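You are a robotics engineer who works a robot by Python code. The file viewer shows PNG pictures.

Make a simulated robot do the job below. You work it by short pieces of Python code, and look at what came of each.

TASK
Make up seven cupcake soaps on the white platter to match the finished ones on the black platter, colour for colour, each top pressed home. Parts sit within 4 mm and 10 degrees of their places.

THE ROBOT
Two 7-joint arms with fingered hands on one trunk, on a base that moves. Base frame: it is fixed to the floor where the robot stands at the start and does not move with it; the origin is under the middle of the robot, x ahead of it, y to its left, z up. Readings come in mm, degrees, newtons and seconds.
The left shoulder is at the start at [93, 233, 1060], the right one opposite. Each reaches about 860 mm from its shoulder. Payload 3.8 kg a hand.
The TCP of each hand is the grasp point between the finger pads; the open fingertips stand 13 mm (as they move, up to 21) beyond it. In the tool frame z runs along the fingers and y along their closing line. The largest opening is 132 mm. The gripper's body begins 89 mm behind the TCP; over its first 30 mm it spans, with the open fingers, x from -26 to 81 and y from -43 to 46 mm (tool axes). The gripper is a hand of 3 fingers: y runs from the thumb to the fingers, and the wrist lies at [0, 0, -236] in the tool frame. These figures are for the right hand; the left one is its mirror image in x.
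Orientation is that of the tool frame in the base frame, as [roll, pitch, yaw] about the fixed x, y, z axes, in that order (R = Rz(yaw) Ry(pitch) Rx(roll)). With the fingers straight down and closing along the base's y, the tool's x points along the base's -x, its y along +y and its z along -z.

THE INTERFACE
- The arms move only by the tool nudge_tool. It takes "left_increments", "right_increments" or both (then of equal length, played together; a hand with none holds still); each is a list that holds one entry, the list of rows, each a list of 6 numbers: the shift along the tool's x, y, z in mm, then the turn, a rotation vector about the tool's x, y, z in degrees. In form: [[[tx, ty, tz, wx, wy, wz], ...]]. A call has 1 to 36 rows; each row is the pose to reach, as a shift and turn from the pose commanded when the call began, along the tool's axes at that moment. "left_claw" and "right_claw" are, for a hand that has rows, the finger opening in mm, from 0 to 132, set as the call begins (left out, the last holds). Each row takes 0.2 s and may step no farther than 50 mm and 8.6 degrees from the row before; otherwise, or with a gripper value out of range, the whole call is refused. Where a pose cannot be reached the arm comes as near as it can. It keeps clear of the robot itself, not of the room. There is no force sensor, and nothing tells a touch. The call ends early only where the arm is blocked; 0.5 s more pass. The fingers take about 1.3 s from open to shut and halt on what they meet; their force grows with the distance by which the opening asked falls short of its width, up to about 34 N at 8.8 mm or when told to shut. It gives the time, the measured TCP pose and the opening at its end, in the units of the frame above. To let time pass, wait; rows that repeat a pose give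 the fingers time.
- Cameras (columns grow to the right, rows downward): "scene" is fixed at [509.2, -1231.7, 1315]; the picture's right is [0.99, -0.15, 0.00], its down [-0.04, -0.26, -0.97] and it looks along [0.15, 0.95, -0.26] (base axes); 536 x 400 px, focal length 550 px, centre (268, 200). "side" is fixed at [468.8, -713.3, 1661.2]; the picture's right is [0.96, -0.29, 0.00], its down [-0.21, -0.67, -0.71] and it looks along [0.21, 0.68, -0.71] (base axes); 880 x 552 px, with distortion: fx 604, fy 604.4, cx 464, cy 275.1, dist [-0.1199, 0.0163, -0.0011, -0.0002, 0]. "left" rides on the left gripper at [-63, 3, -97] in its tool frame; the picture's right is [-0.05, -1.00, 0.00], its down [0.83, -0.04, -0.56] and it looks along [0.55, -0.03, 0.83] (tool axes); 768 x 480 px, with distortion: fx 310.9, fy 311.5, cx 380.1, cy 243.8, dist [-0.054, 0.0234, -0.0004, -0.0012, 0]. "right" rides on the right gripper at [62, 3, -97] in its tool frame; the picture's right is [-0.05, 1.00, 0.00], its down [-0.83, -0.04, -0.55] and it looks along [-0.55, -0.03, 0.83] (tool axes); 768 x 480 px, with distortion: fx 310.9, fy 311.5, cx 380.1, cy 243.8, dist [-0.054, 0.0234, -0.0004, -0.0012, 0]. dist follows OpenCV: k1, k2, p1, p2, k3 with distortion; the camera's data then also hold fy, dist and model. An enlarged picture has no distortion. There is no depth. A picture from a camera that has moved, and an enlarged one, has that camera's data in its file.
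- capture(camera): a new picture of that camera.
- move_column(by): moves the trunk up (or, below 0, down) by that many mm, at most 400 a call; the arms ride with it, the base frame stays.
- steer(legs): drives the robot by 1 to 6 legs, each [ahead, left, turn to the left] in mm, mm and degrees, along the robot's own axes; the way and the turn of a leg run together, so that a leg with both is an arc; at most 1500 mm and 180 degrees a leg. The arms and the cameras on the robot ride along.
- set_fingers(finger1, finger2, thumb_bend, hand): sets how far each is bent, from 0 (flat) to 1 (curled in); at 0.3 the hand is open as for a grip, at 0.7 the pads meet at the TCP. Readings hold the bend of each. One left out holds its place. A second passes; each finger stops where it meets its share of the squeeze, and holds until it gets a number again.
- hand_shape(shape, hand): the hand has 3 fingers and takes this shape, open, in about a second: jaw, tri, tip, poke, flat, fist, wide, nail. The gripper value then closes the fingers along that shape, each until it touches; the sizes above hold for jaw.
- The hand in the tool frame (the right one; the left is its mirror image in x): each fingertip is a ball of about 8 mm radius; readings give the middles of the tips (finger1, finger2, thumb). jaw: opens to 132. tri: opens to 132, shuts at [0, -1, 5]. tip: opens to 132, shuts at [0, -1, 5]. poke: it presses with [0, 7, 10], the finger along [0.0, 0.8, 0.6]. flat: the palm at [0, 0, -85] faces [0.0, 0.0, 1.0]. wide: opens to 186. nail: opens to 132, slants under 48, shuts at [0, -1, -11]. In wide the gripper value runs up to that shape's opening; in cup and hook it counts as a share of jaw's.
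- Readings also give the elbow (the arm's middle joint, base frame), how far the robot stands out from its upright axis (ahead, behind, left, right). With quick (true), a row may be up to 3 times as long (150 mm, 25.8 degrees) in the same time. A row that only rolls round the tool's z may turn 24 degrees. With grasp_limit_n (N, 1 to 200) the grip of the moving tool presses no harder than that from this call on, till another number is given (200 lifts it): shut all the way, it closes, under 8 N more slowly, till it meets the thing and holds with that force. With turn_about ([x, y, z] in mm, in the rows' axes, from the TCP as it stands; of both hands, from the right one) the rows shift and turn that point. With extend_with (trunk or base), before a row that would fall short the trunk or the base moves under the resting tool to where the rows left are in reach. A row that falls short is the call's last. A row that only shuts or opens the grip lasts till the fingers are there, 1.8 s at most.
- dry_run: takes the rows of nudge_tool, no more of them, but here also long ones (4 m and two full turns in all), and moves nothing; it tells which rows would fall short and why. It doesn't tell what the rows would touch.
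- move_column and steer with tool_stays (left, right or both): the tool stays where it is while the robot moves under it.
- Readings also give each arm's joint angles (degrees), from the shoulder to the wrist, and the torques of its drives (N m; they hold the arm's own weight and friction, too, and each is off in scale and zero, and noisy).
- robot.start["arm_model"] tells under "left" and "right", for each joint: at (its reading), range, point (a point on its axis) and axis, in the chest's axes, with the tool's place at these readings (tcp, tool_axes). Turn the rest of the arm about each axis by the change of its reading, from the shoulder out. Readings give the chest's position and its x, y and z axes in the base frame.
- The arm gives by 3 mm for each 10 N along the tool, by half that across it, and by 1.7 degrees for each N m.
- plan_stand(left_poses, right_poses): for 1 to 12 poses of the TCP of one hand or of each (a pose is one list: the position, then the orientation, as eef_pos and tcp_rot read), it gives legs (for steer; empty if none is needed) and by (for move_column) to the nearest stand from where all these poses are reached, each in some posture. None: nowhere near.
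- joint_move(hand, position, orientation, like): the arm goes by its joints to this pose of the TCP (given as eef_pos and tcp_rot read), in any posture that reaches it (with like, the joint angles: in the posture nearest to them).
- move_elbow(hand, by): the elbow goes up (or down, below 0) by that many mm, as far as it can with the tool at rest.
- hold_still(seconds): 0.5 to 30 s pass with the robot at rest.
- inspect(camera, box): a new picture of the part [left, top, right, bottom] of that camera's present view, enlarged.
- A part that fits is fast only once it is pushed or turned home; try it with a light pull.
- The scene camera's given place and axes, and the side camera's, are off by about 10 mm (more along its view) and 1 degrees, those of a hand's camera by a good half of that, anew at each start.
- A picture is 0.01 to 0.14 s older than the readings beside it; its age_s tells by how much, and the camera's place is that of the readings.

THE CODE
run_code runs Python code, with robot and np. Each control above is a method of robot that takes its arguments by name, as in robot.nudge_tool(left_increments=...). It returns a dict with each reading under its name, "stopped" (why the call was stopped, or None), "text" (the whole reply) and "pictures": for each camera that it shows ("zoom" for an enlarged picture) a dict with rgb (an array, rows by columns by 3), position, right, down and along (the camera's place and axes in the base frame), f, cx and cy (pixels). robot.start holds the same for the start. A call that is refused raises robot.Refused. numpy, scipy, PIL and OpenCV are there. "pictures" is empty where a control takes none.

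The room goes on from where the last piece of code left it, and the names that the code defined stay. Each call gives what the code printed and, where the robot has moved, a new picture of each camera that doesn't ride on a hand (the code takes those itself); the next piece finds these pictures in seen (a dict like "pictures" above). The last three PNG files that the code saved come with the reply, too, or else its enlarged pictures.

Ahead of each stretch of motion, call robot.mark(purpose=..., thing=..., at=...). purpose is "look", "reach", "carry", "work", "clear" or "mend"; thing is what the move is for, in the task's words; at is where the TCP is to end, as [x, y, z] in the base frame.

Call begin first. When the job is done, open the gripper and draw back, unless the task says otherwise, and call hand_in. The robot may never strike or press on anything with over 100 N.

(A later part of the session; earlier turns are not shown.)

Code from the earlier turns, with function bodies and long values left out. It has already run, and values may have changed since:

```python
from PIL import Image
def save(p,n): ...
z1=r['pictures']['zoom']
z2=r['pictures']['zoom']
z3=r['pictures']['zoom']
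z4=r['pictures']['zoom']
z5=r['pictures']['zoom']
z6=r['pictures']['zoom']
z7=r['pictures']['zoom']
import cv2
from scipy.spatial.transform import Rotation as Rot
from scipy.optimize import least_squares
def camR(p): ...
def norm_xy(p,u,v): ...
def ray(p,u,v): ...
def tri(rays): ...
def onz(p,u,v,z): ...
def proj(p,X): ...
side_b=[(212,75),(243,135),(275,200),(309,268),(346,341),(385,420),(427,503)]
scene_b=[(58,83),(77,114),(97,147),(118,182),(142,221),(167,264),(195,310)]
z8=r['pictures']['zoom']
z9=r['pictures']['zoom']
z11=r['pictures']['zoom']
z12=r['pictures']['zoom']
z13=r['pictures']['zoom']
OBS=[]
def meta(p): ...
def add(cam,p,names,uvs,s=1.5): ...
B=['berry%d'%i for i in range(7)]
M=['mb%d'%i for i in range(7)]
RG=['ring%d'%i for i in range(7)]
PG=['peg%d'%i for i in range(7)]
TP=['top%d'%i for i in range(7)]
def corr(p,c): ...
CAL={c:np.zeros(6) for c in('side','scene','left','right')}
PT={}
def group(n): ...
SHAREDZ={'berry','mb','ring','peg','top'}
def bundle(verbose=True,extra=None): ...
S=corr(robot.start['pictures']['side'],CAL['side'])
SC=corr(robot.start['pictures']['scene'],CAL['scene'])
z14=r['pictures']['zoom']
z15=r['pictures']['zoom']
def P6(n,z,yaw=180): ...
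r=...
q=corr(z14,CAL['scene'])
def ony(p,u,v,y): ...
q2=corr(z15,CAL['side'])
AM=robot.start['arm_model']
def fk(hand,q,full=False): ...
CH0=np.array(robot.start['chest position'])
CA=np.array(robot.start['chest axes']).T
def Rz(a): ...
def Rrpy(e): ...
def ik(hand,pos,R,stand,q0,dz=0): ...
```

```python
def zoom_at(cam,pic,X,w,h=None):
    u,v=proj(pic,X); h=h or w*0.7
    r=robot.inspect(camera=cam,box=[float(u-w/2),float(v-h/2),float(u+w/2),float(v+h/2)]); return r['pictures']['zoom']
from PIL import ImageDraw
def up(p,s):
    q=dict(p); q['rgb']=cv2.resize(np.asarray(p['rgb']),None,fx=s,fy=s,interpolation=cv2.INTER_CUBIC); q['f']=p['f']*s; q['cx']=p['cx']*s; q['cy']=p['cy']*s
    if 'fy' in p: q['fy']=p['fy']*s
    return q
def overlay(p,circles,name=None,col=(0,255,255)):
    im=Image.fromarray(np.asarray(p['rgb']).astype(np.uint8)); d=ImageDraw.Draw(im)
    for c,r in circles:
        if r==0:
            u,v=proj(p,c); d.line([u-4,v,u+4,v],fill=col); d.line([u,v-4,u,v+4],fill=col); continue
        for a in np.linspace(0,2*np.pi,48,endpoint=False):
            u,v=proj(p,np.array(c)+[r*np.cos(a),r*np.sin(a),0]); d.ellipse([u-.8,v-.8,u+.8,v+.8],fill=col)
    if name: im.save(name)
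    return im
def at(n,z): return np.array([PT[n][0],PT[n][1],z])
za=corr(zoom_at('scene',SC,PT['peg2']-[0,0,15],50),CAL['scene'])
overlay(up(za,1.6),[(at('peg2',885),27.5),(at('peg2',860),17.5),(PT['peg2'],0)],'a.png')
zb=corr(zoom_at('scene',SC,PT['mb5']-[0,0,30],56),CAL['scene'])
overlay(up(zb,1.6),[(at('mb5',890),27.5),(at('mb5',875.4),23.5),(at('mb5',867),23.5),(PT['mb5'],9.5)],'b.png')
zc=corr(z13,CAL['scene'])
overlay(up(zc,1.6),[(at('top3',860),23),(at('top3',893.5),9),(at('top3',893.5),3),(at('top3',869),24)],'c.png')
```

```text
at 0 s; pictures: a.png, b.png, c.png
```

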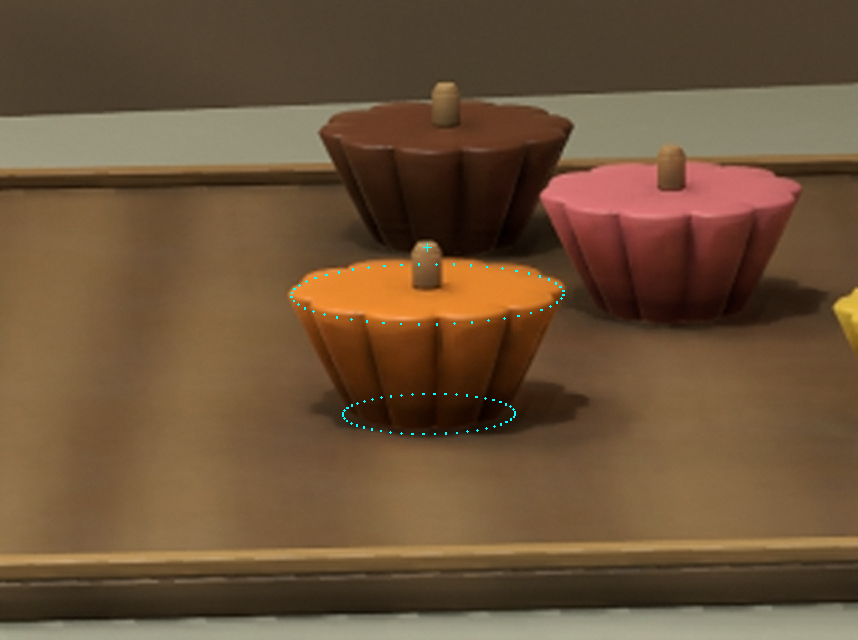

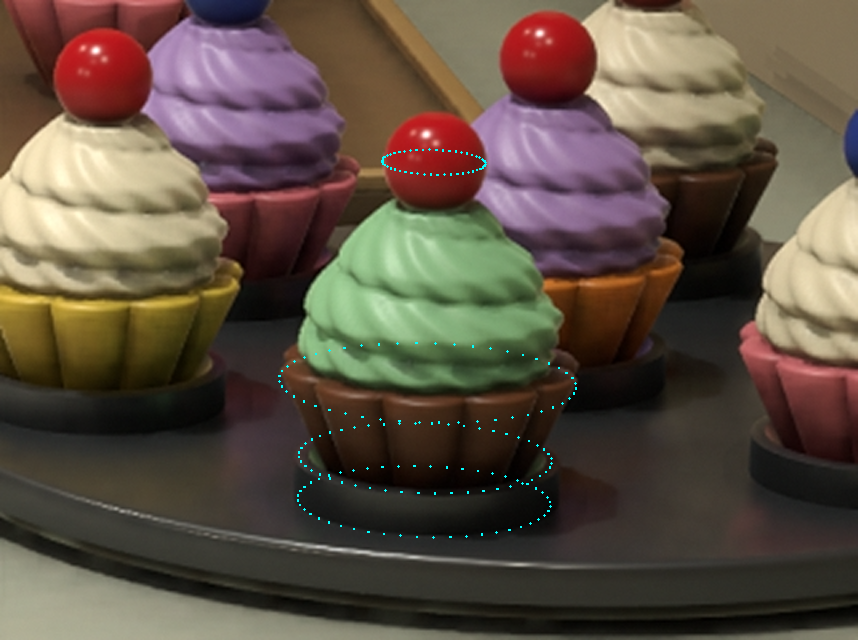

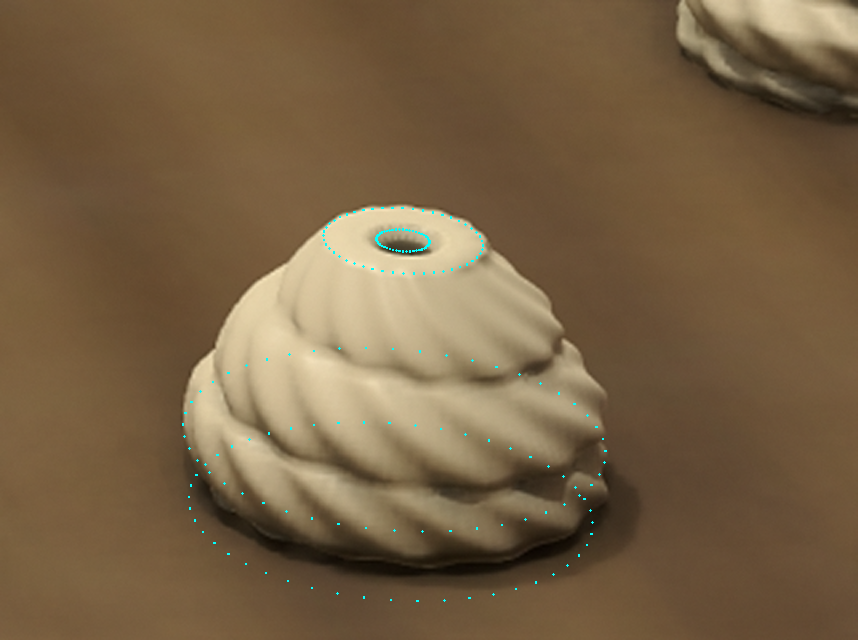

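```python
TA_=4.2
def tab2base(X,Y): return (Rz(TA_)@[X,Y,0])[:2]
def Rdown(yaw): return Rrpy([180,0,yaw])
def check(hand,stand,items,q0):
    for n,z,yaw in items:
        q,e,el=ik(hand,at(n,z),Rdown(yaw),stand,np.array(q0))
        print('  ',n,z,yaw,'err %.1f'%e,np.round(q),el)
for X,Y,h in [(235,290,-15)]:
    st=list(tab2base(X,Y))+[h+TA_]; print(st)
    check('left',st,[('peg%d'%i,z,150) for i in range(7) for z in(890,)]+[('ring%d'%i,z,150) for i in range(7) for z in (895,960)],[100,45,-50,80,-60,90,0])
for X,Y,h in [(220,0,30)]:
    st=list(tab2base(X,Y))+[h+TA_]; print(st)
    check('right',st,[('top%d'%i,z,210) for i in range(7) for z in(880,)]+[('berry0',895,210),('berry6',895,210)]+[('ring%d'%i,z,210) for i in range(7) for z in (910,1000)],[100,45,50,80,60,90,170])
    check('right',st,[('top%d'%i,z,210) for i in range(7) for z in(880,)]+[('berry0',895,210),('berry6',895,210)]+[('ring%d'%i,z,210) for i in range(7) for z in (910,1000)],AM['right']['at'])
```

```text
[np.float64(213.12982498073447), np.float64(306.4321747200863), -10.8]
   peg0 890 150 err 0.0 [ 100.  132.  -82.  109.  -70.   80. -110.] [ 344.3  821.2 1169.1]
   peg1 890 150 err 0.0 [ 95. 122. -71. 111. -71.  81. -96.] [ 401.   818.6 1162.4]
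   peg2 890 150 err 0.0 [ 98. 123. -67. 131. -71.  81. -76.] [ 392.9  819.2 1164.7]
   peg3 890 150 err 0.0 [ 88. 102. -52. 110. -77.  91. -76.] [ 500.   797.  1115.9]
   peg4 890 150 err 0.0 [  85.  104.  -58.   71.  -77.   91. -117.] [ 491.4  801.8 1115.3]
   peg5 890 150 err 0.0 [  98.   86.  -58.   65.  -87.   98. -105.] [ 571.8  749.5 1085.3]
   peg6 890 150 err 0.0 [ 96.  84. -54.  85. -86.  98. -85.] [ 575.1  746.8 1080.5]
   ring0 895 150 err 0.0 [114.  40. -58. 133. -78. 101.  10.] [ 670.2  515.9 1067.4]
   ring0 960 150 err 0.0 [122.  42. -52. 128. -68. 104.   9.] [ 665.4  513.4 1113.6]
   ring1 895 150 err 0.0 [108.  54. -54. 129. -80. 103.  -9.] [ 660.6  597.7 1057. ]
   ring1 960 150 err 0.0 [115.  54. -49. 125. -71. 108.  -8.] [ 660.5  588.4 1093.3]
   ring2 895 150 err 0.0 [111.  49. -59. 110. -85. 102. -23.] [ 666.7  566.4 1064.5]
   ring2 960 150 err 0.0 [118.  49. -55. 106. -78. 108. -23.] [ 665.4  557.2 1097.5]
   ring3 895 150 err 0.0 [118.  35. -65.  95. -86. 100. -23.] [ 667.6  480.7 1077.4]
   ring3 960 150 err 0.0 [124.  35. -61.  91. -81. 105. -24.] [ 662.6  473.7 1112.5]
   ring4 895 150 err 0.0 [121.  26. -66.  98. -85.  99. -10.] [ 656.7  428.3 1082.2]
   ring4 960 150 err 0.0 [128.  27. -62.  94. -79. 104. -11.] [ 650.2  423.9 1120. ]
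   ring5 895 150 err 0.0 [120.  28. -63. 116. -82.  99.   7.] [ 659.5  437.4 1078.7]
   ring5 960 150 err 0.0 [127.  29. -58. 113. -74. 103.   6.] [ 653.2  435.6 1122. ]
   ring6 895 150 err 0.0 [115.  40. -61. 116. -83. 102.  -7.] [ 670.1  509.3 1068.1]
   ring6 960 150 err 0.0 [122.  40. -56. 112. -76. 106.  -7.] [ 666.3  503.  1106.1]
[np.float64(219.40918498938078), np.float64(16.112403368078972), 34.2]
   top0 880 210 err 0.0 [ 20.  83.  32. 123. -86. 113. 131.] [ 633.6 -380.6  998.1]
   top1 880 210 err 0.0 [ 23.  91.  22. 103. -87. 105. 114.] [ 645.7 -372.1 1040.2]
   top2 880 210 err 0.0 [ 14.  88.  33.  95. -92. 107. 102.] [ 629.7 -387.1 1029.3]
   top3 880 210 err 0.0 [-19.  71.  69. 108. -93. 113.  91.] [ 518.8 -453.  1001.5]
   top4 880 210 err 0.0 [-16. 131.  11.  65. -42.  72.  77.] [ 669.  -268.6 1188.9]
   top5 880 210 err 0.0 [-35. 131.  11.  39. -25.  78.  54.] [ 686.3 -264.6 1152.7]
   top6 880 210 err 0.0 [-10.  81.  59.  83. -98. 109.  77.] [ 573.8 -428.2 1022.3]
   berry0 895 210 err 0.0 [ 16.  84.  40. 140. -74. 113. 148.] [ 627.2 -387.8 1007.6]
   berry6 895 210 err 0.0 [-35.  58.  84. 117. -88. 113.  85.] [ 422.9 -475.9 1014. ]
   ring0 910 210 err 2.2 [ 168.   31. -120.  106.  -40.   54.  170.] [ 579.5   30.6 1303.7]
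   ring0 1000 210 err 5.3 [ 168.   38. -109.   99.  -40.   71.  170.] [ 596.1   -0.6 1310.8]
   ring1 910 210 err 0.0 [ 147.   36. -102.   90.  -59.   73.  170.] [ 658.8   37.5 1216.6]
   ring1 1000 210 err 0.0 [146.  38. -87.  83. -61.  90. 170.] [ 661.1   29.9 1221. ]
   ring2 910 210 err 0.0 [113.  41. -56.  92. -90. 107. 169.] [ 726.6   -3.5 1059.2]
   ring2 1000 210 err 0.0 [123.  41. -55.  85. -83. 113. 168.] [ 716.2    6.5 1116.7]
   ring3 910 210 err 0.0 [128.  63. -81. 111. -74.  88. 170.] [ 736.4 -103.  1150.4]
   ring3 1000 210 err 0.0 [128.  61. -66. 104. -70. 103. 170.] [ 733.4  -92.7 1157.1]
   ring4 910 210 err 1.6 [ 168.   59. -125.  128.  -56.   57.  170.] [ 653.  -108.1 1294.9]
   ring4 1000 210 err 0.0 [ 166.   66. -107.  121.  -50.   77.  170.] [ 663.9 -142.3 1283.4]
   ring5 910 210 err 28.1 [ 168.   45. -121.  121.  -45.   53.  170.] [ 621.3  -36.3 1307.3]
   ring5 1000 210 err 28.8 [ 168.   53. -107.  115.  -42.   72.  170.] [ 634.6  -76.  1307.7]
   ring6 910 210 err 0.0 [ 159.   47. -116.  111.  -54.   61.  170.] [ 653.9  -31.7 1273.4]
   ring6 1000 210 err 0.0 [ 158.   52. -101.  105.  -52.   80.  170.] [ 663.4  -56.2 1272.4]
   top0 880 210 err 0.0 [  1.  93.  41. 122. -81. 100. 129.] [ 619.8 -394.8 1059.4]
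   top1 880 210 err 0.0 [  3. 101.  32. 102. -80.  93. 112.] [ 635.  -374.7 1095.9]
   top2 880 210 err 0.0 [ -3.  96.  40.  94. -84.  98. 101.] [ 621.  -392.  1073.6]
   top3 880 210 err 0.0 [-20.  72.  69. 108. -92. 112.  91.] [ 517.3 -454.3 1006.4]
   top4 880 210 err 0.0 [ 57.  93. -14.  71. -92. 102.  91.] [ 685.6 -325.2 1056. ]
   top5 880 210 err 0.0 [ 60.  94. -17.  49. -95. 101.  68.] [ 685.7 -324.5 1062.7]
   top6 880 210 err 0.0 [-19.  84.  61.  82. -93. 104.  78.] [ 567.5 -432.6 1047.3]
   berry0 895 210 err 0.0 [  5.  89.  47. 139. -73. 106. 146.] [ 616.5 -398.6 1039.4]
   berry6 895 210 err 0.0 [-35.  58.  84. 117. -88. 113.  85.] [ 422.9 -475.9 1014. ]
   ring0 910 210 err 146.8 [-36. 145.  85. 123. -63.  64. 170.] [ 688.9 -168.4 1194.3]
   ring0 1000 210 err 141.1 [-24. 145.  86. 119. -53.  70. 170.] [ 668.  -175.1 1228.8]
   ring1 910 210 err 159.3 [-44. 145.  90. 117. -71.  65. 169.] [ 699.1 -167.1 1171.8]
   ring1 1000 210 err 157.7 [-33. 145.  90. 112. -61.  72. 167.] [ 682.7 -169.9 1205.8]
   ring2 910 210 err 114.8 [-46. 145.  90. 109. -72.  71. 161.] [ 702.2 -167.2 1163.7]
   ring2 1000 210 err 115.6 [-36. 145.  90. 104. -63.  79. 159.] [ 687.6 -168.6 1196.9]
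   ring3 910 210 err 45.1 [-46. 145.  90. 110. -71.  79. 162.] [ 701.5 -167.2 1165.6]
   ring3 1000 210 err 46.5 [-34. 145.  90. 104. -61.  88. 159.] [ 685.2 -169.2 1201.4]
   ring4 910 210 err 27.9 [-33. 145.  81. 122. -64.  75. 170.] [ 685.8 -169.4 1200.2]
   ring4 1000 210 err 22.6 [-27. 145.  89. 116. -55.  87. 170.] [ 672.7 -173.2 1222. ]
   ring5 910 210 err 87.7 [-27. 145.  78. 127. -57.  66. 170.] [ 674.8 -173.1 1218.9]
   ring5 1000 210 err 78.2 [-16. 145.  81. 122. -47.  75. 170.] [ 652.  -182.9 1249.1]
   ring6 910 210 err 90.9 [-42. 145.  89. 119. -68.  72. 170.] [ 696.5 -167.2 1177.9]
   ring6 1000 210 err 89.3 [-30. 145.  90. 114. -58.  80. 168.] [ 678.6 -171.1 1212.8]
at 0 s; pictures: none, as the robot has not moved
```

```python
ST={'r':robot.start}
def upd(r):
    if 'left_eef_pos' in r: ST['r']=r
    if r.get('stopped'): print('STOPPED',r['stopped'])
    return r
def pose(h): r=ST['r']; return np.array(r[h+'_eef_pos'],float),Rrpy(r[h+'_tcp_rot'])
def show(h):
    r=ST['r']; print('t',r['time_s'],h,r[h+'_eef_pos'],r[h+'_tcp_rot'],'open',r[h+'_opening'],'tips',r[h+'_fingertips'],'q',r[h+'_joint angles'],'base',r['robot x, y, heading'],'chest',r['chest position'])
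def leg_to(x,y,h):
    x0,y0,h0=ST['r']['robot x, y, heading']; D=(Rz(-h0)@[x-x0,y-y0,0])[:2]; th=np.radians(h-h0)
    V=np.eye(2) if abs(th)<1e-4 else np.array([[np.sin(th),-(1-np.cos(th))],[1-np.cos(th),np.sin(th)]])/th
    a=np.linalg.solve(V,D); return [float(a[0]),float(a[1]),float(h-h0)]
A=list(tab2base(205,290))+[-10.8]
leg=leg_to(*A); print(A,leg)
robot.mark(purpose='reach',thing='cupcake bases on the tray',at=[622,291,1066])
r=upd(robot.steer(legs=[leg])); print(r['text'])
def cap(h,name=None):
    r=upd(robot.capture(camera=h)); p=r['pictures'][h]
    if name: save(p,name)
    return p
pl1=cap('left','a.png'); pr1=cap('right','b.png')
```

```text
[np.float64(183.21039066400073), np.float64(304.2350288062574), -10.8] [152.29370951500033, 319.43418026018486, -10.8]
STOPPED stopped in leg 1: the robot was blocked (the scanner: something stands in the base's way); the commanded pose is now the measured one
time_s: 7.3
left_eef_pos: [603.1, 277.0, 1066.1]
left_tcp_rot: [-180.0, 0.0, 170.0]
left_opening: 132.0
left_shape: jaw
left_bend: [0.3, 0.3, 0.3]
left_fingertips: [[-12.3, 73.7, 5.4], [12.0, 73.7, 5.0], [-0.1, -75.0, 4.6]]
left_joint angles: [130.4, 51.6, -53.6, 98.8, -66.9, 114.9, -5.1]
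left_joint torques: [17.27, 3.65, 4.29, -1.21, 0.01, 0.01, -0.01]
left_elbow: [600.3, 542.2, 1161.5]
right_eef_pos: [440.3, 34.7, 1165.5]
right_tcp_rot: [179.9, 0.1, 169.6]
right_opening: 131.7
right_shape: jaw
right_bend: [0.3, 0.3, 0.3]
right_fingertips: [[12.6, 73.9, 4.8], [-12.1, 73.7, 5.3], [-0.5, -74.9, 3.6]]
right_joint angles: [29.5, 146.7, 42.6, 101.2, -26.6, 102.6, 140.5]
right_joint torques: [4.7, 4.26, 3.32, -5.08, 0.04, 0.03, -0.01]
right_elbow: [215.2, -139.7, 1311.2]
trunk travel left (down, up): [-350.0, 132.0]
robot x, y, heading: [163.4, 282.0, -10.5]
stands out: [521.0, 280.0, 401.0, 486.0]
chest position: [210.4, 277.3, 1048.8]
chest axes: [[0.8602, -0.1547, -0.4859], [0.177, 0.9842, 0.0], [0.4782, -0.086, 0.874]]
stopped in leg 1: the robot was blocked (the scanner: something stands in the base's way); the commanded pose is now the measured one
at 7 s; pictures: scene, side, a.png, b.png
```

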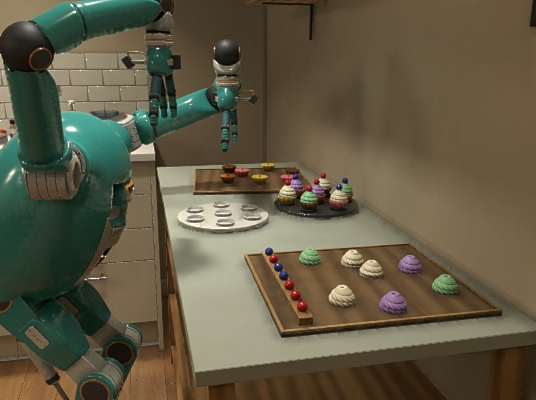

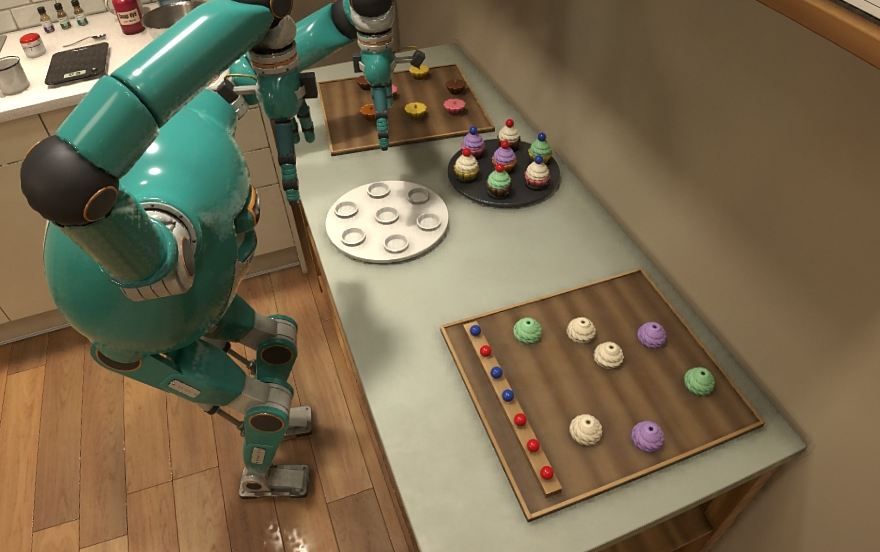

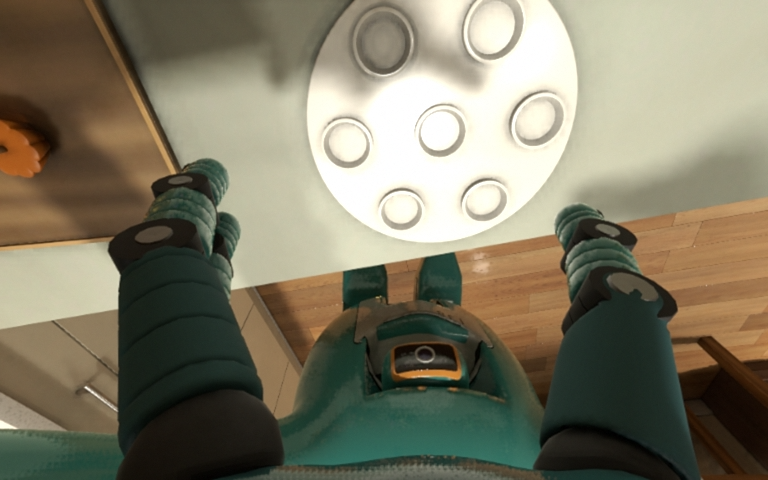

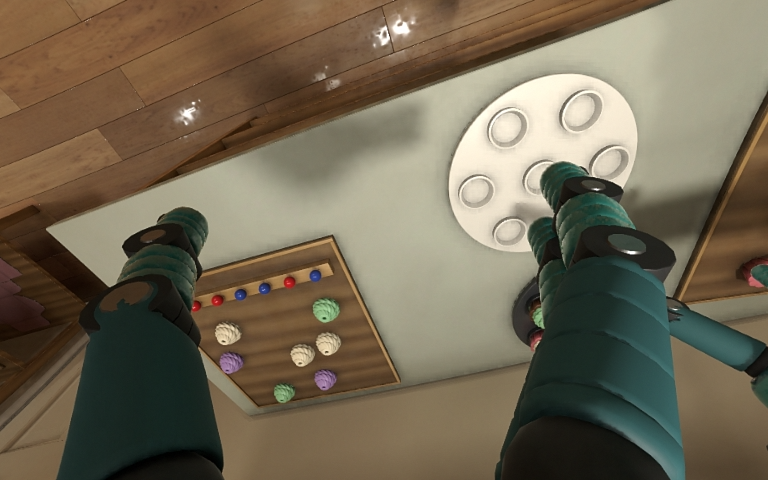

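```python
def projN(p,X):
    c=(np.asarray(X,float)-p['position'])@camR(p).T; x,y=c[...,0]/c[...,2],c[...,1]/c[...,2]
    if p.get('dist') is not None:
        k1,k2,p1,p2,k3=p['dist']; r2=x*x+y*y; s=1+k1*r2+k2*r2*r2+k3*r2**3
        x,y=x*s+2*p1*x*y+p2*(r2+2*x*x), y*s+p1*(r2+2*y*y)+2*p2*x*y
    return np.stack([p['f']*x+p['cx'],p.get('fy',p['f'])*y+p['cy']],-1)
def ortho(p,c,half,res=0.2):
    g=np.arange(-half,half+1e-6,res); X,Y=np.meshgrid(g,-g)
    uv=projN(p,np.stack([c[0]+X,c[1]+Y,np.full_like(X,c[2])],-1)).astype(np.float32)
    return cv2.remap(np.asarray(p['rgb']).astype(np.uint8),uv[...,0].copy(),uv[...,1].copy(),cv2.INTER_CUBIC)
def zoom3(cam,pic,X,rad):
    q=corr(pic,CAL[cam]); X=np.array(X,float)
    uv=projN(q,np.array([X+rad*np.array(d) for d in [(1,0,0),(-1,0,0),(0,1,0),(0,-1,0),(.7,.7,0),(-.7,.7,0),(.7,-.7,0),(-.7,-.7,0),(0,0,.5),(0,0,-.5)]]))
    H,W=pic['rgb'].shape[:2]
    box=[max(0,uv[:,0].min()),max(0,uv[:,1].min()),min(W,uv[:,0].max()),min(H,uv[:,1].max())]
    return robot.inspect(camera=cam,box=[float(b) for b in box])['pictures']['zoom']
from scipy.ndimage import map_coordinates, gaussian_filter
def fit_circ(im,res,radii,search=10):
    g=gaussian_filter(im.astype(float),(1.0,1.0,0)); n=im.shape[0]; c0=(n-1)/2
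    gy,gx=np.gradient(g,axis=(0,1)); a=np.linspace(0,2*np.pi,120,endpoint=False); ca,sa=np.cos(a),np.sin(a)
    def score(cx,cy,rr):
        s=0
        for r in rr:
            xs=cx+r/res*ca; ys=cy+r/res*sa
            v=sum(np.abs(map_coordinates(gx[...,k],[ys,xs],order=1)*ca+map_coordinates(gy[...,k],[ys,xs],order=1)*sa) for k in range(3))
            s+=np.mean(np.sqrt(v))
        return s
    mag=np.sqrt(np.sqrt((gx**2+gy**2).sum(-1))).astype(np.float32)
    k=int(max(radii)/res)+3; T=np.zeros((2*k+1,2*k+1),np.float32)
    for r in radii: cv2.circle(T,(k,k),int(round(r/res)),1,2)
    cc=cv2.filter2D(mag,-1,T,borderType=cv2.BORDER_CONSTANT); yy,xx=np.mgrid[:n,:n]; cc[np.hypot(xx-c0,yy-c0)>search/res]=0
    y,x=np.unravel_index(cc.argmax(),cc.shape)
    from scipy.optimize import minimize
    x0=np.array([x,y,1.0])
    s=minimize(lambda v:-score(v[0],v[1],[r*v[2] for r in radii]),x0,method='Nelder-Mead',options=dict(initial_simplex=np.vstack([x0,x0+np.diag([2,2,.015])]),xatol=.02,fatol=1e-4))
    return np.array([(s.x[0]-c0)*res,-(s.x[1]-c0)*res]),s.x[2],s.x
def sheet(ims,name,cols=4,size=300):
    rows=(len(ims)+cols-1)//cols; S_=Image.new('RGB',(cols*size,rows*size))
    for i,im in enumerate(ims):
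        im=im if isinstance(im,Image.Image) else Image.fromarray(im)
        im=im.copy(); s=size/max(im.size); im=im.resize((int(im.size[0]*s),int(im.size[1]*s)),Image.LANCZOS); S_.paste(im,(i%cols*size,i//cols*size))
    S_.save(name)
def measure(cam,pic,c,radii,half,search,res=0.2):
    z=zoom3(cam,pic,c,half); q=corr(z,CAL[cam]); im=ortho(q,c,half,res); d,sc,v=fit_circ(im,res,radii,search)
    X=np.array(c,float)+[d[0],d[1],0]; I=Image.fromarray(im); D=ImageDraw.Draw(I)
    for r in radii:
        for a in np.linspace(0,2*np.pi,36,endpoint=False):
            x,y=v[0]+r*sc/res*np.cos(a),v[1]+r*sc/res*np.sin(a); D.ellipse([x-1,y-1,x+1,y+1],fill=(255,0,255))
    mmpx=q['f']/ (camR(q)[2]@(X-q['position']))
    return dict(X=X,sc=sc,z=z,uv=proj(q,X),I=I,pxmm=mmpx,cam=cam)
ML={n:measure('left',pl1,PT[n],[21,24],40,14) for n in RG}
MR={n:measure('right',pr1,PT[n],[21,24],40,14) for n in ['ring0','ring1','ring3','ring4','ring5']}
for M_ in (ML,MR):
    for n,m in M_.items(): print(n,m['X'],m['X']-PT[n],round(m['sc'],3),round(m['pxmm'],1))
sheet([m['I'] for m in list(ML.values())+list(MR.values())],'a.png')
```

```text
ring0 [515.6 265.5 875.4] [ 8.7 -8.1  0. ] 1.026 7.0
ring1 [590.1 308.7 875.3] [ 6.6 -9.6  0. ] 1.0 6.1
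ring2 [662.8 266.1 875.4] [ 2.5 -8.7  0. ] 1.014 5.8
ring3 [663.4 178.9 875.4] [ 2.2 -7.6  0. ] 1.023 6.8
ring4 [587.9 134.7 875.4] [ 3.4 -7.5  0. ] 1.024 5.7
ring5 [512.2 178.2 875.3] [ 4.5 -6.8  0. ] 1.021 6.7
ring6 [590.3 223.1 875.4] [ 6.3 -6.8  0. ] 1.0 5.9
ring0 [508.1 273.3 875.4] [ 1.2 -0.3  0. ] 1.042 5.7
ring1 [585.  318.3 875.3] [ 1.6 -0.   0. ] 1.044 6.2
ring3 [663.1 185.5 875.4] [ 1.9 -1.   0. ] 1.047 7.2
ring4 [586.2 140.5 875.4] [ 1.7 -1.7  0. ] 1.047 6.6
ring5 [506.7 182.  875.3] [-1. -3.  0.] 1.037 5.8
at 7 s; pictures: a.png
```

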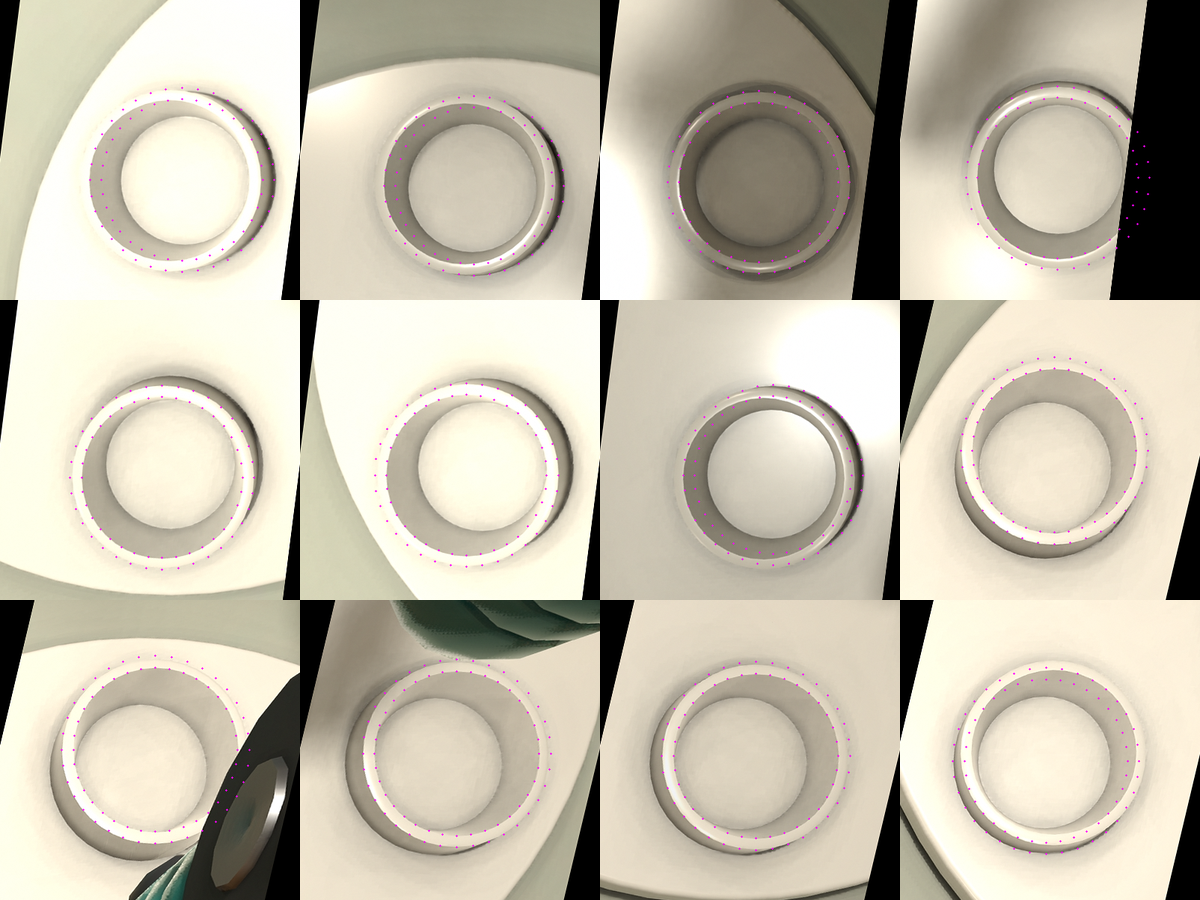

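```python
def edge_circle(im,res,c,r0,sign,w=3.0,amid=0,aspan=360,chan=None,it=2):
    g=gaussian_filter(im.astype(float).mean(-1) if chan is None else chan(im.astype(float)),1.0); n=im.shape[0]; c0=(n-1)/2
    c=np.array(c,float); rng=np.random.default_rng(0)
    for k in range(it):
        a=np.radians(amid+np.linspace(-aspan/2,aspan/2,120,endpoint=False)); rr=np.arange(r0-w,r0+w,res/4)
        xs=c[0]+np.outer(np.cos(a),rr); ys=c[1]+np.outer(np.sin(a),rr)
        v=map_coordinates(g,[c0-ys/res,c0+xs/res],order=3); d=np.gradient(v,axis=1); d=d*sign if sign else np.abs(d)
        j=d.argmax(1); P=np.stack([xs[np.arange(120),j],ys[np.arange(120),j]],1); ok=(j>0)&(j<len(rr)-1); P=P[ok]
        best=(0,None)
        for t in range(400):
            Q=P[rng.choice(len(P),3,replace=False)]
            try: s=np.linalg.solve(np.c_[2*Q,np.ones(3)],(Q**2).sum(1))
            except: continue
            r=np.sqrt(s[2]+s[0]**2+s[1]**2)
            if abs(r-r0)>max(0.8,0.08*r0): continue
            inl=np.abs(np.hypot(*(P-s[:2]).T)-r)<0.2
            if inl.sum()>best[0]: best=(inl.sum(),inl)
        Q=P[best[1]]; s=np.linalg.lstsq(np.c_[2*Q,np.ones(len(Q))],(Q**2).sum(1),rcond=None)[0]; c=s[:2]; r=np.sqrt(s[2]+s[0]**2+s[1]**2); w=min(w,1.5); r0=r
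    return c,r,Q
def meas_floor(cam,pic,c,z=None,search=10,r0=17.6):
    z=z or zoom3(cam,pic,c,38); q=corr(z,CAL[cam]); res=0.2; im=ortho(q,c,38,res); n=im.shape[0]; c0=(n-1)/2
    g=gaussian_filter(im.astype(float).mean(-1),1.5); gy,gx=np.gradient(g); m=np.hypot(gx,gy)+1e-6; gx,gy=gx/m*np.minimum(m,1.5),gy/m*np.minimum(m,1.5)
    k=int(r0/res)+5; yy,xx=np.mgrid[-k:k+1,-k:k+1]; rr=np.hypot(xx,yy)+1e-6; W=np.exp(-((rr-r0/res)/2.5)**2)
    cc=-cv2.filter2D(gx,-1,W*xx/rr)-cv2.filter2D(gy,-1,W*yy/rr); yy,xx=np.mgrid[:n,:n]; cc[np.hypot(xx-c0,yy-c0)>search/res]=-1e9
    y,x=np.unravel_index(cc.argmax(),cc.shape)
    dv=np.array(c)-q['position']; obl=np.degrees(np.arctan2(np.hypot(*dv[:2]),-dv[2]))
    d,r,Q=edge_circle(im,res,[(x-c0)*res,-(y-c0)*res],r0,-1,1.5,np.degrees(np.arctan2(dv[1],dv[0])),360 if obl<22 else 250)
    X=np.array(c,float)+[d[0],d[1],0]; I=Image.fromarray(im); D=ImageDraw.Draw(I)
    for p in Q: x,y=c0+p[0]/res,c0-p[1]/res; D.ellipse([x-1,y-1,x+1,y+1],fill=(255,0,255))
    return dict(X=X,r=r,n=len(Q),z=z,uv=proj(q,X),I=I,pxmm=q['f']/(camR(q)[2]@(X-q['position'])),cam=cam)
def addm(name,m,smm=0.25): OBS.append((m['cam'],meta(m['z']),m['uv'][0],m['uv'][1],name,smm*m['pxmm']))
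FL={n:meas_floor('left',pl1,at(n,866),ML[n]['z'],14) for n in RG}
FR={n:meas_floor('right',pr1,at(n,866),MR[n]['z'],8) for n in MR}
for M_ in (FL,FR):
    for n,m in M_.items(): print(n,m['X'],round(m['r'],2),m['n'])
sheet([m['I'] for m in list(FL.values())+list(FR.values())],'a.png')
z16=robot.inspect(camera='right',box=[180,250,360,415])['pictures']['zoom']; save(z16,'b.png')
```

```text
ring0 [511.4 265.3 866. ] 17.65 120
ring1 [587.  309.4 866. ] 17.62 120
ring2 [662.9 266.1 866. ] 17.6 67
ring3 [663.3 178.4 866. ] 17.7 108
ring4 [587.5 134.1 866. ] 17.7 120
ring5 [511.5 177.7 866. ] 17.66 120
ring6 [587.3 222.  866. ] 17.7 120
ring0 [508.6 274.  866. ] 17.94 119
ring1 [585.8 319.2 866. ] 17.93 110
ring3 [664.2 186.  866. ] 17.91 118
ring4 [586.9 140.8 866. ] 17.98 120
ring5 [509.2 184.9 866. ] 17.99 120
at 7 s; pictures: a.png, b.png
```

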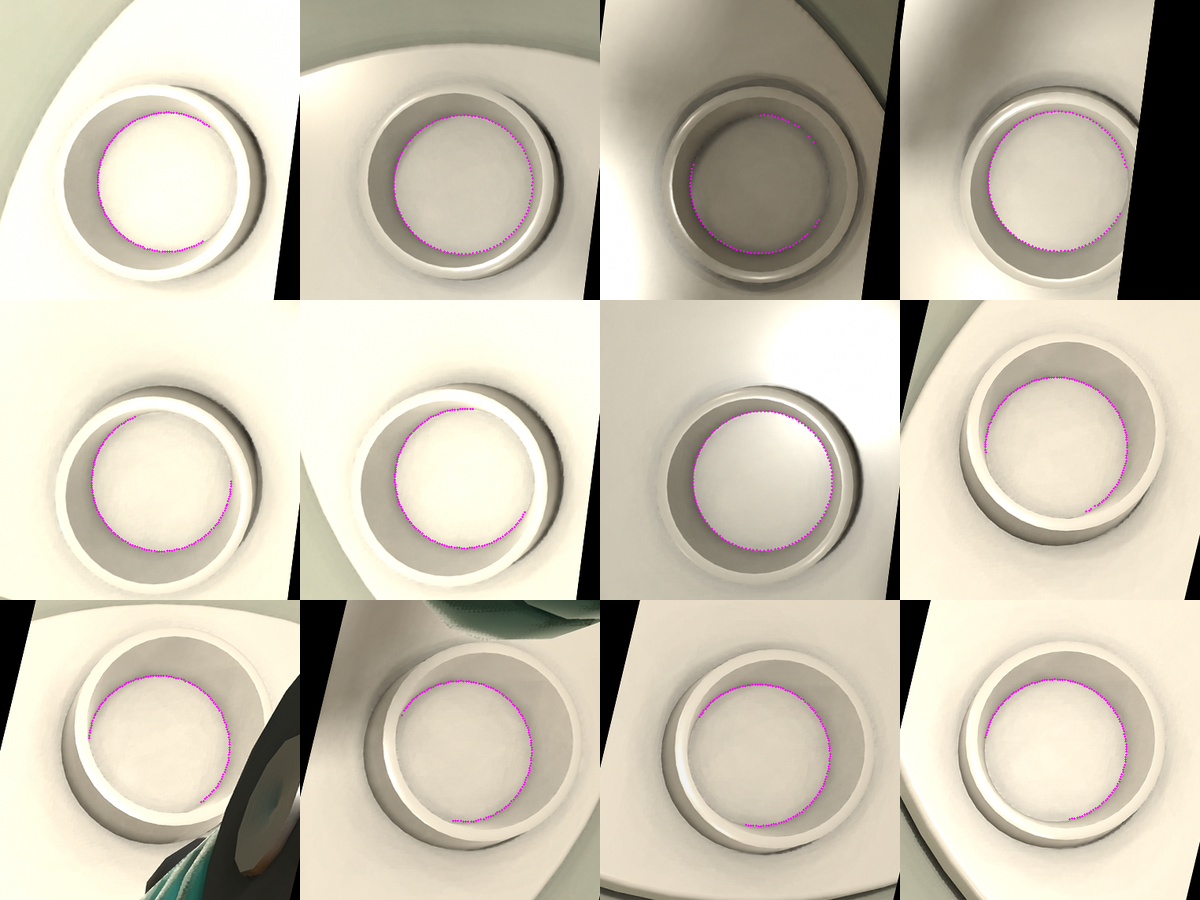

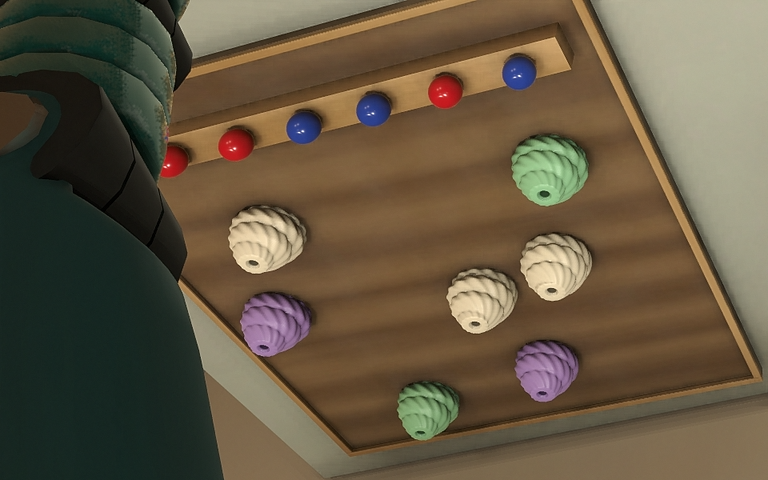

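```python
for M_ in (FL,FR):
    for n,m in M_.items(): addm(n.replace('ring','floor'),m)
add('right',z16,B[:5],[(519,72),(446,90),(373,108),(304,126),(236,144)])
add('right',z16,TP,[(544,194),(551,291),(474,324),(253,263),(542,392),(421,432),(263,347)])
SHAREDZ|={'floor'}
TIES=[('ring%d'%i,'floor%d'%i,0.3) for i in range(7)]
NUIS={}
EXTRA=[]
def bundle(verbose=('floor','peg')):
    names=sorted({o[4] for o in OBS}); cams=list(CAL); ni={n:i for i,n in enumerate(names)}
    for n in names:
        if n not in PT:
            rs=[ray(corr(o[1],CAL[o[0]]),o[2],o[3]) for o in OBS if o[4]==n]
            PT[n]=tri(rs)[0] if len(rs)>1 else rs[0][0]+rs[0][1]*(890-rs[0][0][2])/rs[0][1][2]
    keyf=lambda o:(o[0],tuple(np.round(o[1]['position'],1)),tuple(np.round(o[1]['along'],4)))
    keys=sorted({keyf(o) for o in OBS}); ki={k:i for i,k in enumerate(keys)}
    P0=np.zeros((len(keys),3));R0=np.zeros((len(keys),3,3))
    for o in OBS:
        U,_,Vt=np.linalg.svd(camR(o[1])); P0[ki[keyf(o)]]=o[1]['position']; R0[ki[keyf(o)]]=U@Vt
    kc=np.array([cams.index(k[0]) for k in keys]); ok=np.array([ki[keyf(o)] for o in OBS]); on=np.array([ni[o[4]] for o in OBS])
    xy=np.array([norm_xy(o[1],o[2],o[3]) for o in OBS]); w=np.array([o[1]['f']/o[5] for o in OBS])
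    nsig=np.array([[.3,.3,.3,.08,.08,.08] if k[0] in('left','right') else [.01]*3+[.001]*3 for k in keys])
    csig=np.array([[8,8,14,.8,.8,.8] if c in('side','scene') else [4,4,6,.5,.5,.5] for c in cams])
    x0=np.concatenate([CAL[c] for c in cams]+[PT[n] for n in names]+[NUIS.get(k,np.zeros(6)) for k in keys]); a=24; b=a+3*len(names)
    groups=[[ni[n] for n in names if group(n)==g] for g in SHAREDZ]; groups=[g for g in groups if len(g)>1]
    def res(x):
        C=x[:a].reshape(-1,6); P=x[a:b].reshape(-1,3); N=x[b:].reshape(-1,6); T=C[kc]+N
        pos=P0+np.einsum('kji,kj->ki',R0,T[:,:3]); R=Rot.from_rotvec(np.radians(T[:,3:])).as_matrix()@R0
        c=np.einsum('oij,oj->oi',R[ok],P[on]-pos[ok]); e=(c[:,:2]/c[:,2:]-xy)*w[:,None]
        out=[e.ravel(),(C/csig).ravel(),(N/nsig).ravel()]
        for g in groups: out.append((P[g,2]-P[g,2].mean())/0.15)
        for n1,n2,s in TIES:
            if n1 in ni and n2 in ni: out.append((P[ni[n1],:2]-P[ni[n2],:2])/s)
        for f in EXTRA: out.append(np.ravel(f(dict(zip(cams,C)),lambda n:P[ni[n]])))
        return np.concatenate(out)
    s=least_squares(res,x0,loss='soft_l1',f_scale=2,x_scale='jac')
    for i,c in enumerate(cams): CAL[c]=s.x[6*i:6*i+6]
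    for n,p in zip(names,s.x[a:b].reshape(-1,3)): PT[n]=p
    for k,v in zip(keys,s.x[b:].reshape(-1,6)): NUIS[k]=v
    sd=np.sqrt(np.diag(np.linalg.pinv(s.jac.T@s.jac)))
    for i,c in enumerate(cams):
        if c in('left','right'): print(c,np.round(CAL[c],2).tolist(),'sd',np.round(sd[6*i:6*i+6],2).tolist())
    for j,n in enumerate(names):
        if group(n) in verbose or n in verbose: print(n,PT[n],sd[a+3*j:a+3*j+3])
    e=s.fun[:2*len(OBS)].reshape(-1,2); print('rms/sigma %.2f'%np.sqrt((e**2).mean()),'nuis rms',np.round(np.sqrt(((s.x[b:].reshape(-1,6)/nsig)**2).mean()),2))
    for o,ee in zip(OBS,e):
        if np.linalg.norm(ee)>3: print('  big',o[0],o[4],ee)
bundle(('floor','peg','top','berry','ring0','mb0'))
```

```text
left [-1.44, 2.84, -2.73, 0.27, 0.22, 0.17] sd [3.18, 3.41, 3.62, 0.35, 0.34, 0.24]
right [0.02, 3.62, 3.39, 0.18, -0.05, -0.14] sd [2.93, 3.44, 3.63, 0.17, 0.15, 0.18]
berry0 [ 663.8 -120.7  884.6] [3.  2.7 3.9]
berry1 [ 667.3 -165.4  884.6] [3.  2.7 3.9]
berry2 [ 670.3 -210.7  884.6] [3.  2.7 3.9]
berry3 [ 673.3 -255.1  884.6] [3.  2.7 3.9]
berry4 [ 676.8 -300.   884.6] [3.  2.7 3.9]
berry5 [ 679.7 -345.1  884.6] [3.  2.8 3.9]
berry6 [ 683.  -389.7  884.6] [3.  2.8 3.9]
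floor0 [508.9 268.4 869.3] [3.5 3.2 4. ]
floor1 [584.8 312.7 869.4] [3.5 3.3 4. ]
floor2 [661.  269.3 869.4] [3.4 3.2 4. ]
floor3 [661.5 181.6 869.4] [3.3 3.  4. ]
floor4 [585.6 137.2 869.4] [3.3 2.9 4. ]
floor5 [509.3 180.6 869.4] [3.4 3.  4. ]
floor6 [585.2 225.  869.4] [3.4 3.1 4. ]
mb0 [778.8 310.5 931. ] [3.5 4.1 4.2]
peg0 [641.3 787.  893.7] [4.7 7.8 4.7]
peg1 [684.3 716.  893.7] [4.5 7.3 4.7]
peg2 [626.6 626.1 893.7] [4.3 6.5 4.7]
peg3 [734.2 601.6 893.7] [4.2 6.5 4.7]
peg4 [790.9 803.7 893.7] [4.8 8.2 4.7]
peg5 [864.4 693.4 893.7] [4.6 7.5 4.7]
peg6 [832.1 592.  893.7] [4.3 6.6 4.7]
ring0 [508.8 268.4 874.6] [3.5 3.2 4.1]
top0 [ 751.  -135.3  892.5] [3.  2.8 4. ]
top1 [ 838.5 -160.6  892.5] [3.1 2.8 4. ]
top2 [ 860.1 -222.5  892.5] [3.1 2.8 4. ]
top3 [ 767.5 -336.7  892.5] [3.  2.8 4. ]
top4 [ 949.1 -205.   892.5] [3.3 2.9 4. ]
top5 [ 977.  -312.4  892.5] [3.4 2.9 4. ]
top6 [ 850.5 -375.1  892.5] [3.1 2.9 4. ]
rms/sigma 0.21 nuis rms 0.11
at 7 s; pictures: none, as the robot has not moved
```

```python
def tipview(h,pic,cal=None,rad=20):
    p,R=pose(h); ims=[];zs=[]
    for t in ST['r'][h+'_fingertips']:
        X=p+R@np.array(t); z=zoom3(h,pic,X,rad); zs.append(z); q=corr(z,CAL[h] if cal is None else cal)
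        I=Image.fromarray(np.clip(255*(np.asarray(z['rgb'])/255.)**0.7,0,255).astype(np.uint8)); D=ImageDraw.Draw(I)
        d=X-q['position']; L=np.linalg.norm(d); d/=L; e1=np.cross(d,[1,0,0]); e1/=np.linalg.norm(e1); e2=np.cross(d,e1)
        for a in np.linspace(0,2*np.pi,60,endpoint=False):
            u,v=proj(q,X+8*(np.cos(a)*e1+np.sin(a)*e2)); D.ellipse([u-1.5,v-1.5,u+1.5,v+1.5],fill=(255,0,255))
        ims.append(I)
    return ims,zs
il,zl=tipview('left',pl1); ir,zr=tipview('right',pr1)
def vsheet(ims,name,cols=3,w=512):
    h=int(w*ims[0].size[1]/ims[0].size[0]); rows=(len(ims)+cols-1)//cols; S_=Image.new('RGB',(cols*w,rows*h))
    for i,im in enumerate(ims): S_.paste(im.resize((w,h),Image.LANCZOS),(i%cols*w,i//cols*h))
    S_.save(name)
vsheet(il+ir,'a.png')
```

```text
at 7 s; pictures: a.png
```

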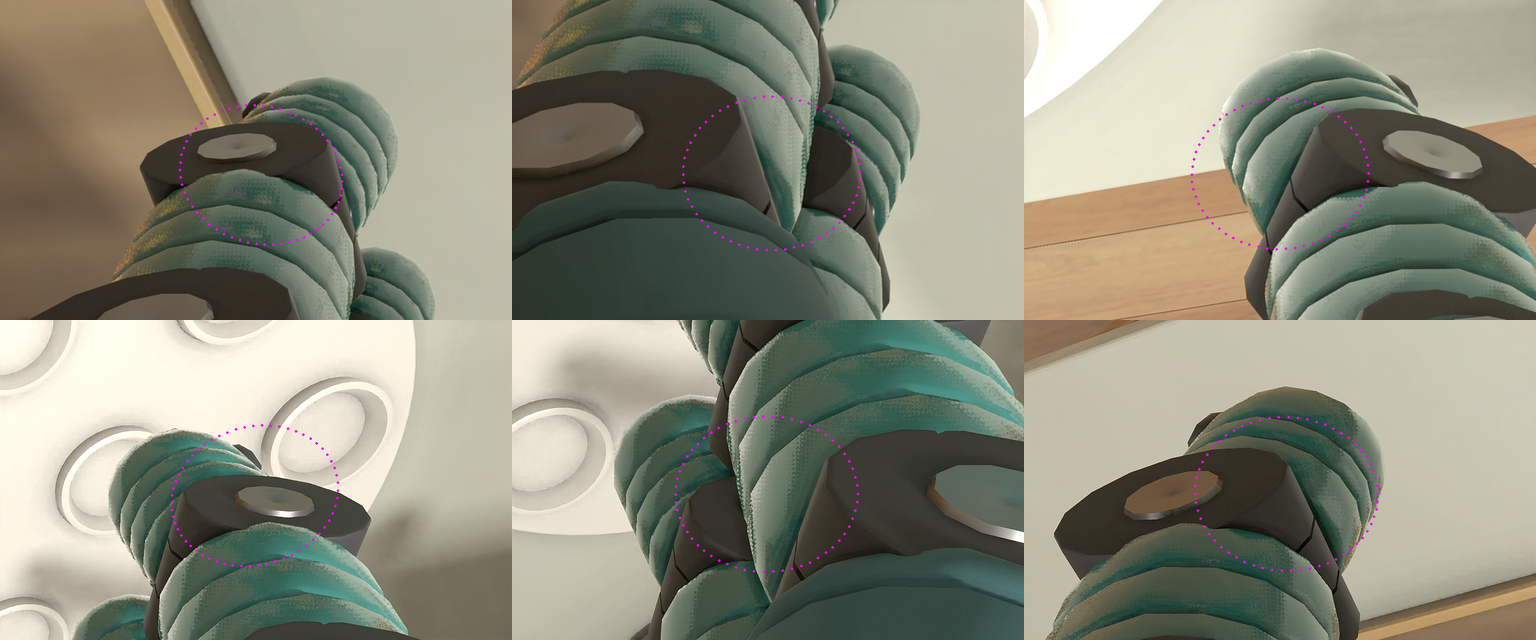

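```python
TIPOBS=[]
def sphere_dir(z,pts):
    D=np.array([ray(z,*p)[1] for p in pts]); n=np.linalg.lstsq(D,np.ones(len(D)),rcond=None)[0]; L=np.linalg.norm(n)
    return n/L,np.arccos(1/L)
def add_tip(h,z,i,pts,s=0.5,rd=None):
    rd=rd or ST['r']; p=np.array(rd[h+'_eef_pos']); R=Rrpy(rd[h+'_tcp_rot']); X=p+R@np.array(rd[h+'_fingertips'][i])
    U,_,Vt=np.linalg.svd(camR(z)); Rc=U@Vt; cn=Rc@(X-z['position']); L=np.linalg.norm(cn)
    D=np.array([Rc@ray(z,*q)[1] for q in pts]); d,ang=sphere_dir(z,pts)
    print(h,i,'apparent radius %.2f'%(L*np.sin(ang)))
    TIPOBS.append((h,cn,D,Rc@R,s))
cells=[('left',zl[0],0,0,0,[(322,79),(398,145),(385,110),(360,88),(290,86),(392,182)]),
('left',zl[1],1,512,0,[(838,45),(920,115),(900,70),(912,155),(868,50),(914,90)]),
('left',zl[2],2,1024,0,[(1310,48),(1220,125),(1243,77),(1228,175),(1350,55),(1275,54)]),
('right',zr[0],0,0,320,[(178,430),(108,495),(125,457),(116,535),(148,437),(205,433)]),
('right',zr[1],1,512,320,[(695,395),(614,470),(635,420),(620,505),(662,402),(620,442)]),
('right',zr[2],2,1024,320,[(1288,387),(1385,475),(1355,410),(1325,393),(1378,445),(1250,396),(1376,520)])]
for h,z,i,ox,oy,pts in cells: add_tip(h,z,i,[((x-ox)*1.5,(y-oy)*1.5) for x,y in pts])
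def tipres(C,P):
    out=[]
    for h,cn,D,Rt,s in TIPOBS:
        c=Rot.from_rotvec(np.radians(C[h][3:])).as_matrix()@(cn-C[h][:3])
        out+=list((np.linalg.norm(np.cross(D,c),axis=1)-8.0)/(s*1.5))
    return np.array(out)
EXTRA[:]=[tipres]
bundle(('floor','peg','top0','berry0','ring0','mb0')); print(np.round(tipres(CAL,None)*.75,1))
```

```text
left 0 apparent radius 7.49
left 1 apparent radius 7.81
left 2 apparent radius 8.38
right 0 apparent radius 7.76
right 1 apparent radius 8.31
right 2 apparent radius 9.00
left [-6.48, 7.92, -7.07, 0.34, 0.14, 0.13] sd [0.92, 0.7, 0.61, 0.28, 0.28, 0.16]
right [3.29, 6.57, -4.25, 0.06, -0.06, 0.01] sd [0.45, 0.44, 0.55, 0.15, 0.11, 0.12]
berry0 [ 662.9 -117.1  890.6] [1.1 1.  1.5]
floor0 [506.8 273.1 875.2] [0.9 0.9 1.3]
floor1 [582.9 317.6 875.2] [0.9 1.  1.3]
floor2 [659.4 274.1 875.2] [0.9 0.8 1.3]
floor3 [660.  186.1 875.2] [0.9 0.7 1.3]
floor4 [584.  141.5 875.2] [0.8 0.7 1.3]
floor5 [507.4 185.  875.2] [0.8 0.7 1.3]
floor6 [583.5 229.6 875.2] [0.8 0.7 1.3]
mb0 [777.2 315.8 937.1] [1.4 2.6 2. ]
peg0 [638.5 794.9 899.8] [2.1 6.1 2.8]
peg1 [681.8 723.4 899.8] [2.1 5.7 2.8]
peg2 [624.1 632.9 899.8] [1.8 5.  2.8]
peg3 [732.  608.5 899.8] [1.9 5.  2.8]
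peg4 [788.6 812.  899.8] [2.4 6.5 2.8]
peg5 [862.5 701.  899.8] [2.4 5.9 2.8]
peg6 [830.3 598.9 899.8] [2.2 5.2 2.8]
ring0 [506.7 273.1 880.6] [0.9 0.9 1.7]
top0 [ 750.2 -131.4  898.4] [1.3 1.1 1.6]
rms/sigma 0.22 nuis rms 0.24
[-1.  -0.2 -0.4 -0.6 -1.1  0.5  0.6 -0.3  0.3 -0.5  0.5  0.1  0.6 -0.6 -0.3  0.4  0.9  0.4 -0.8  0.3 -0.1  1.1 -0.2 -1.2  0.4 -0.4  0.  -0.1  0.2
 -0.2  1.2 -0.2  0.4  0.8 -0.3  1.3  0.9]
at 7 s; pictures: none, as the robot has not moved
```

```python
def tipsfixed(cam,h,w=46,gam=0.7):
    pic=robot.start['pictures'][cam]; q0=corr(pic,CAL[cam]); p,R=pose(h); Xs=[p+R@np.array(t) for t in ST['r'][h+'_fingertips']]
    z=zoom_at(cam,q0,np.mean(Xs,0)+[0,0,10],w); q=corr(z,CAL[cam]); q=up(q,880/q['rgb'].shape[1])
    I=Image.fromarray(np.clip(255*(q['rgb']/255.)**gam,0,255).astype(np.uint8)); D=ImageDraw.Draw(I)
    for X in Xs:
        d=X-q['position']; d/=np.linalg.norm(d); e1=np.cross(d,[1,0,0]); e1/=np.linalg.norm(e1); e2=np.cross(d,e1)
        for a in np.linspace(0,2*np.pi,24,endpoint=False):
            u,v=proj(q,X+8*(np.cos(a)*e1+np.sin(a)*e2)); D.ellipse([u-1.2,v-1.2,u+1.2,v+1.2],fill=(255,0,255))
    return I,z
I,zt1=tipsfixed('scene','left'); I.save('a.png')
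I,zt2=tipsfixed('scene','right'); I.save('b.png')
I,zt3=tipsfixed('side','left',110); I.save('c.png')
```

```text
at 7 s; pictures: a.png, b.png, c.png
```

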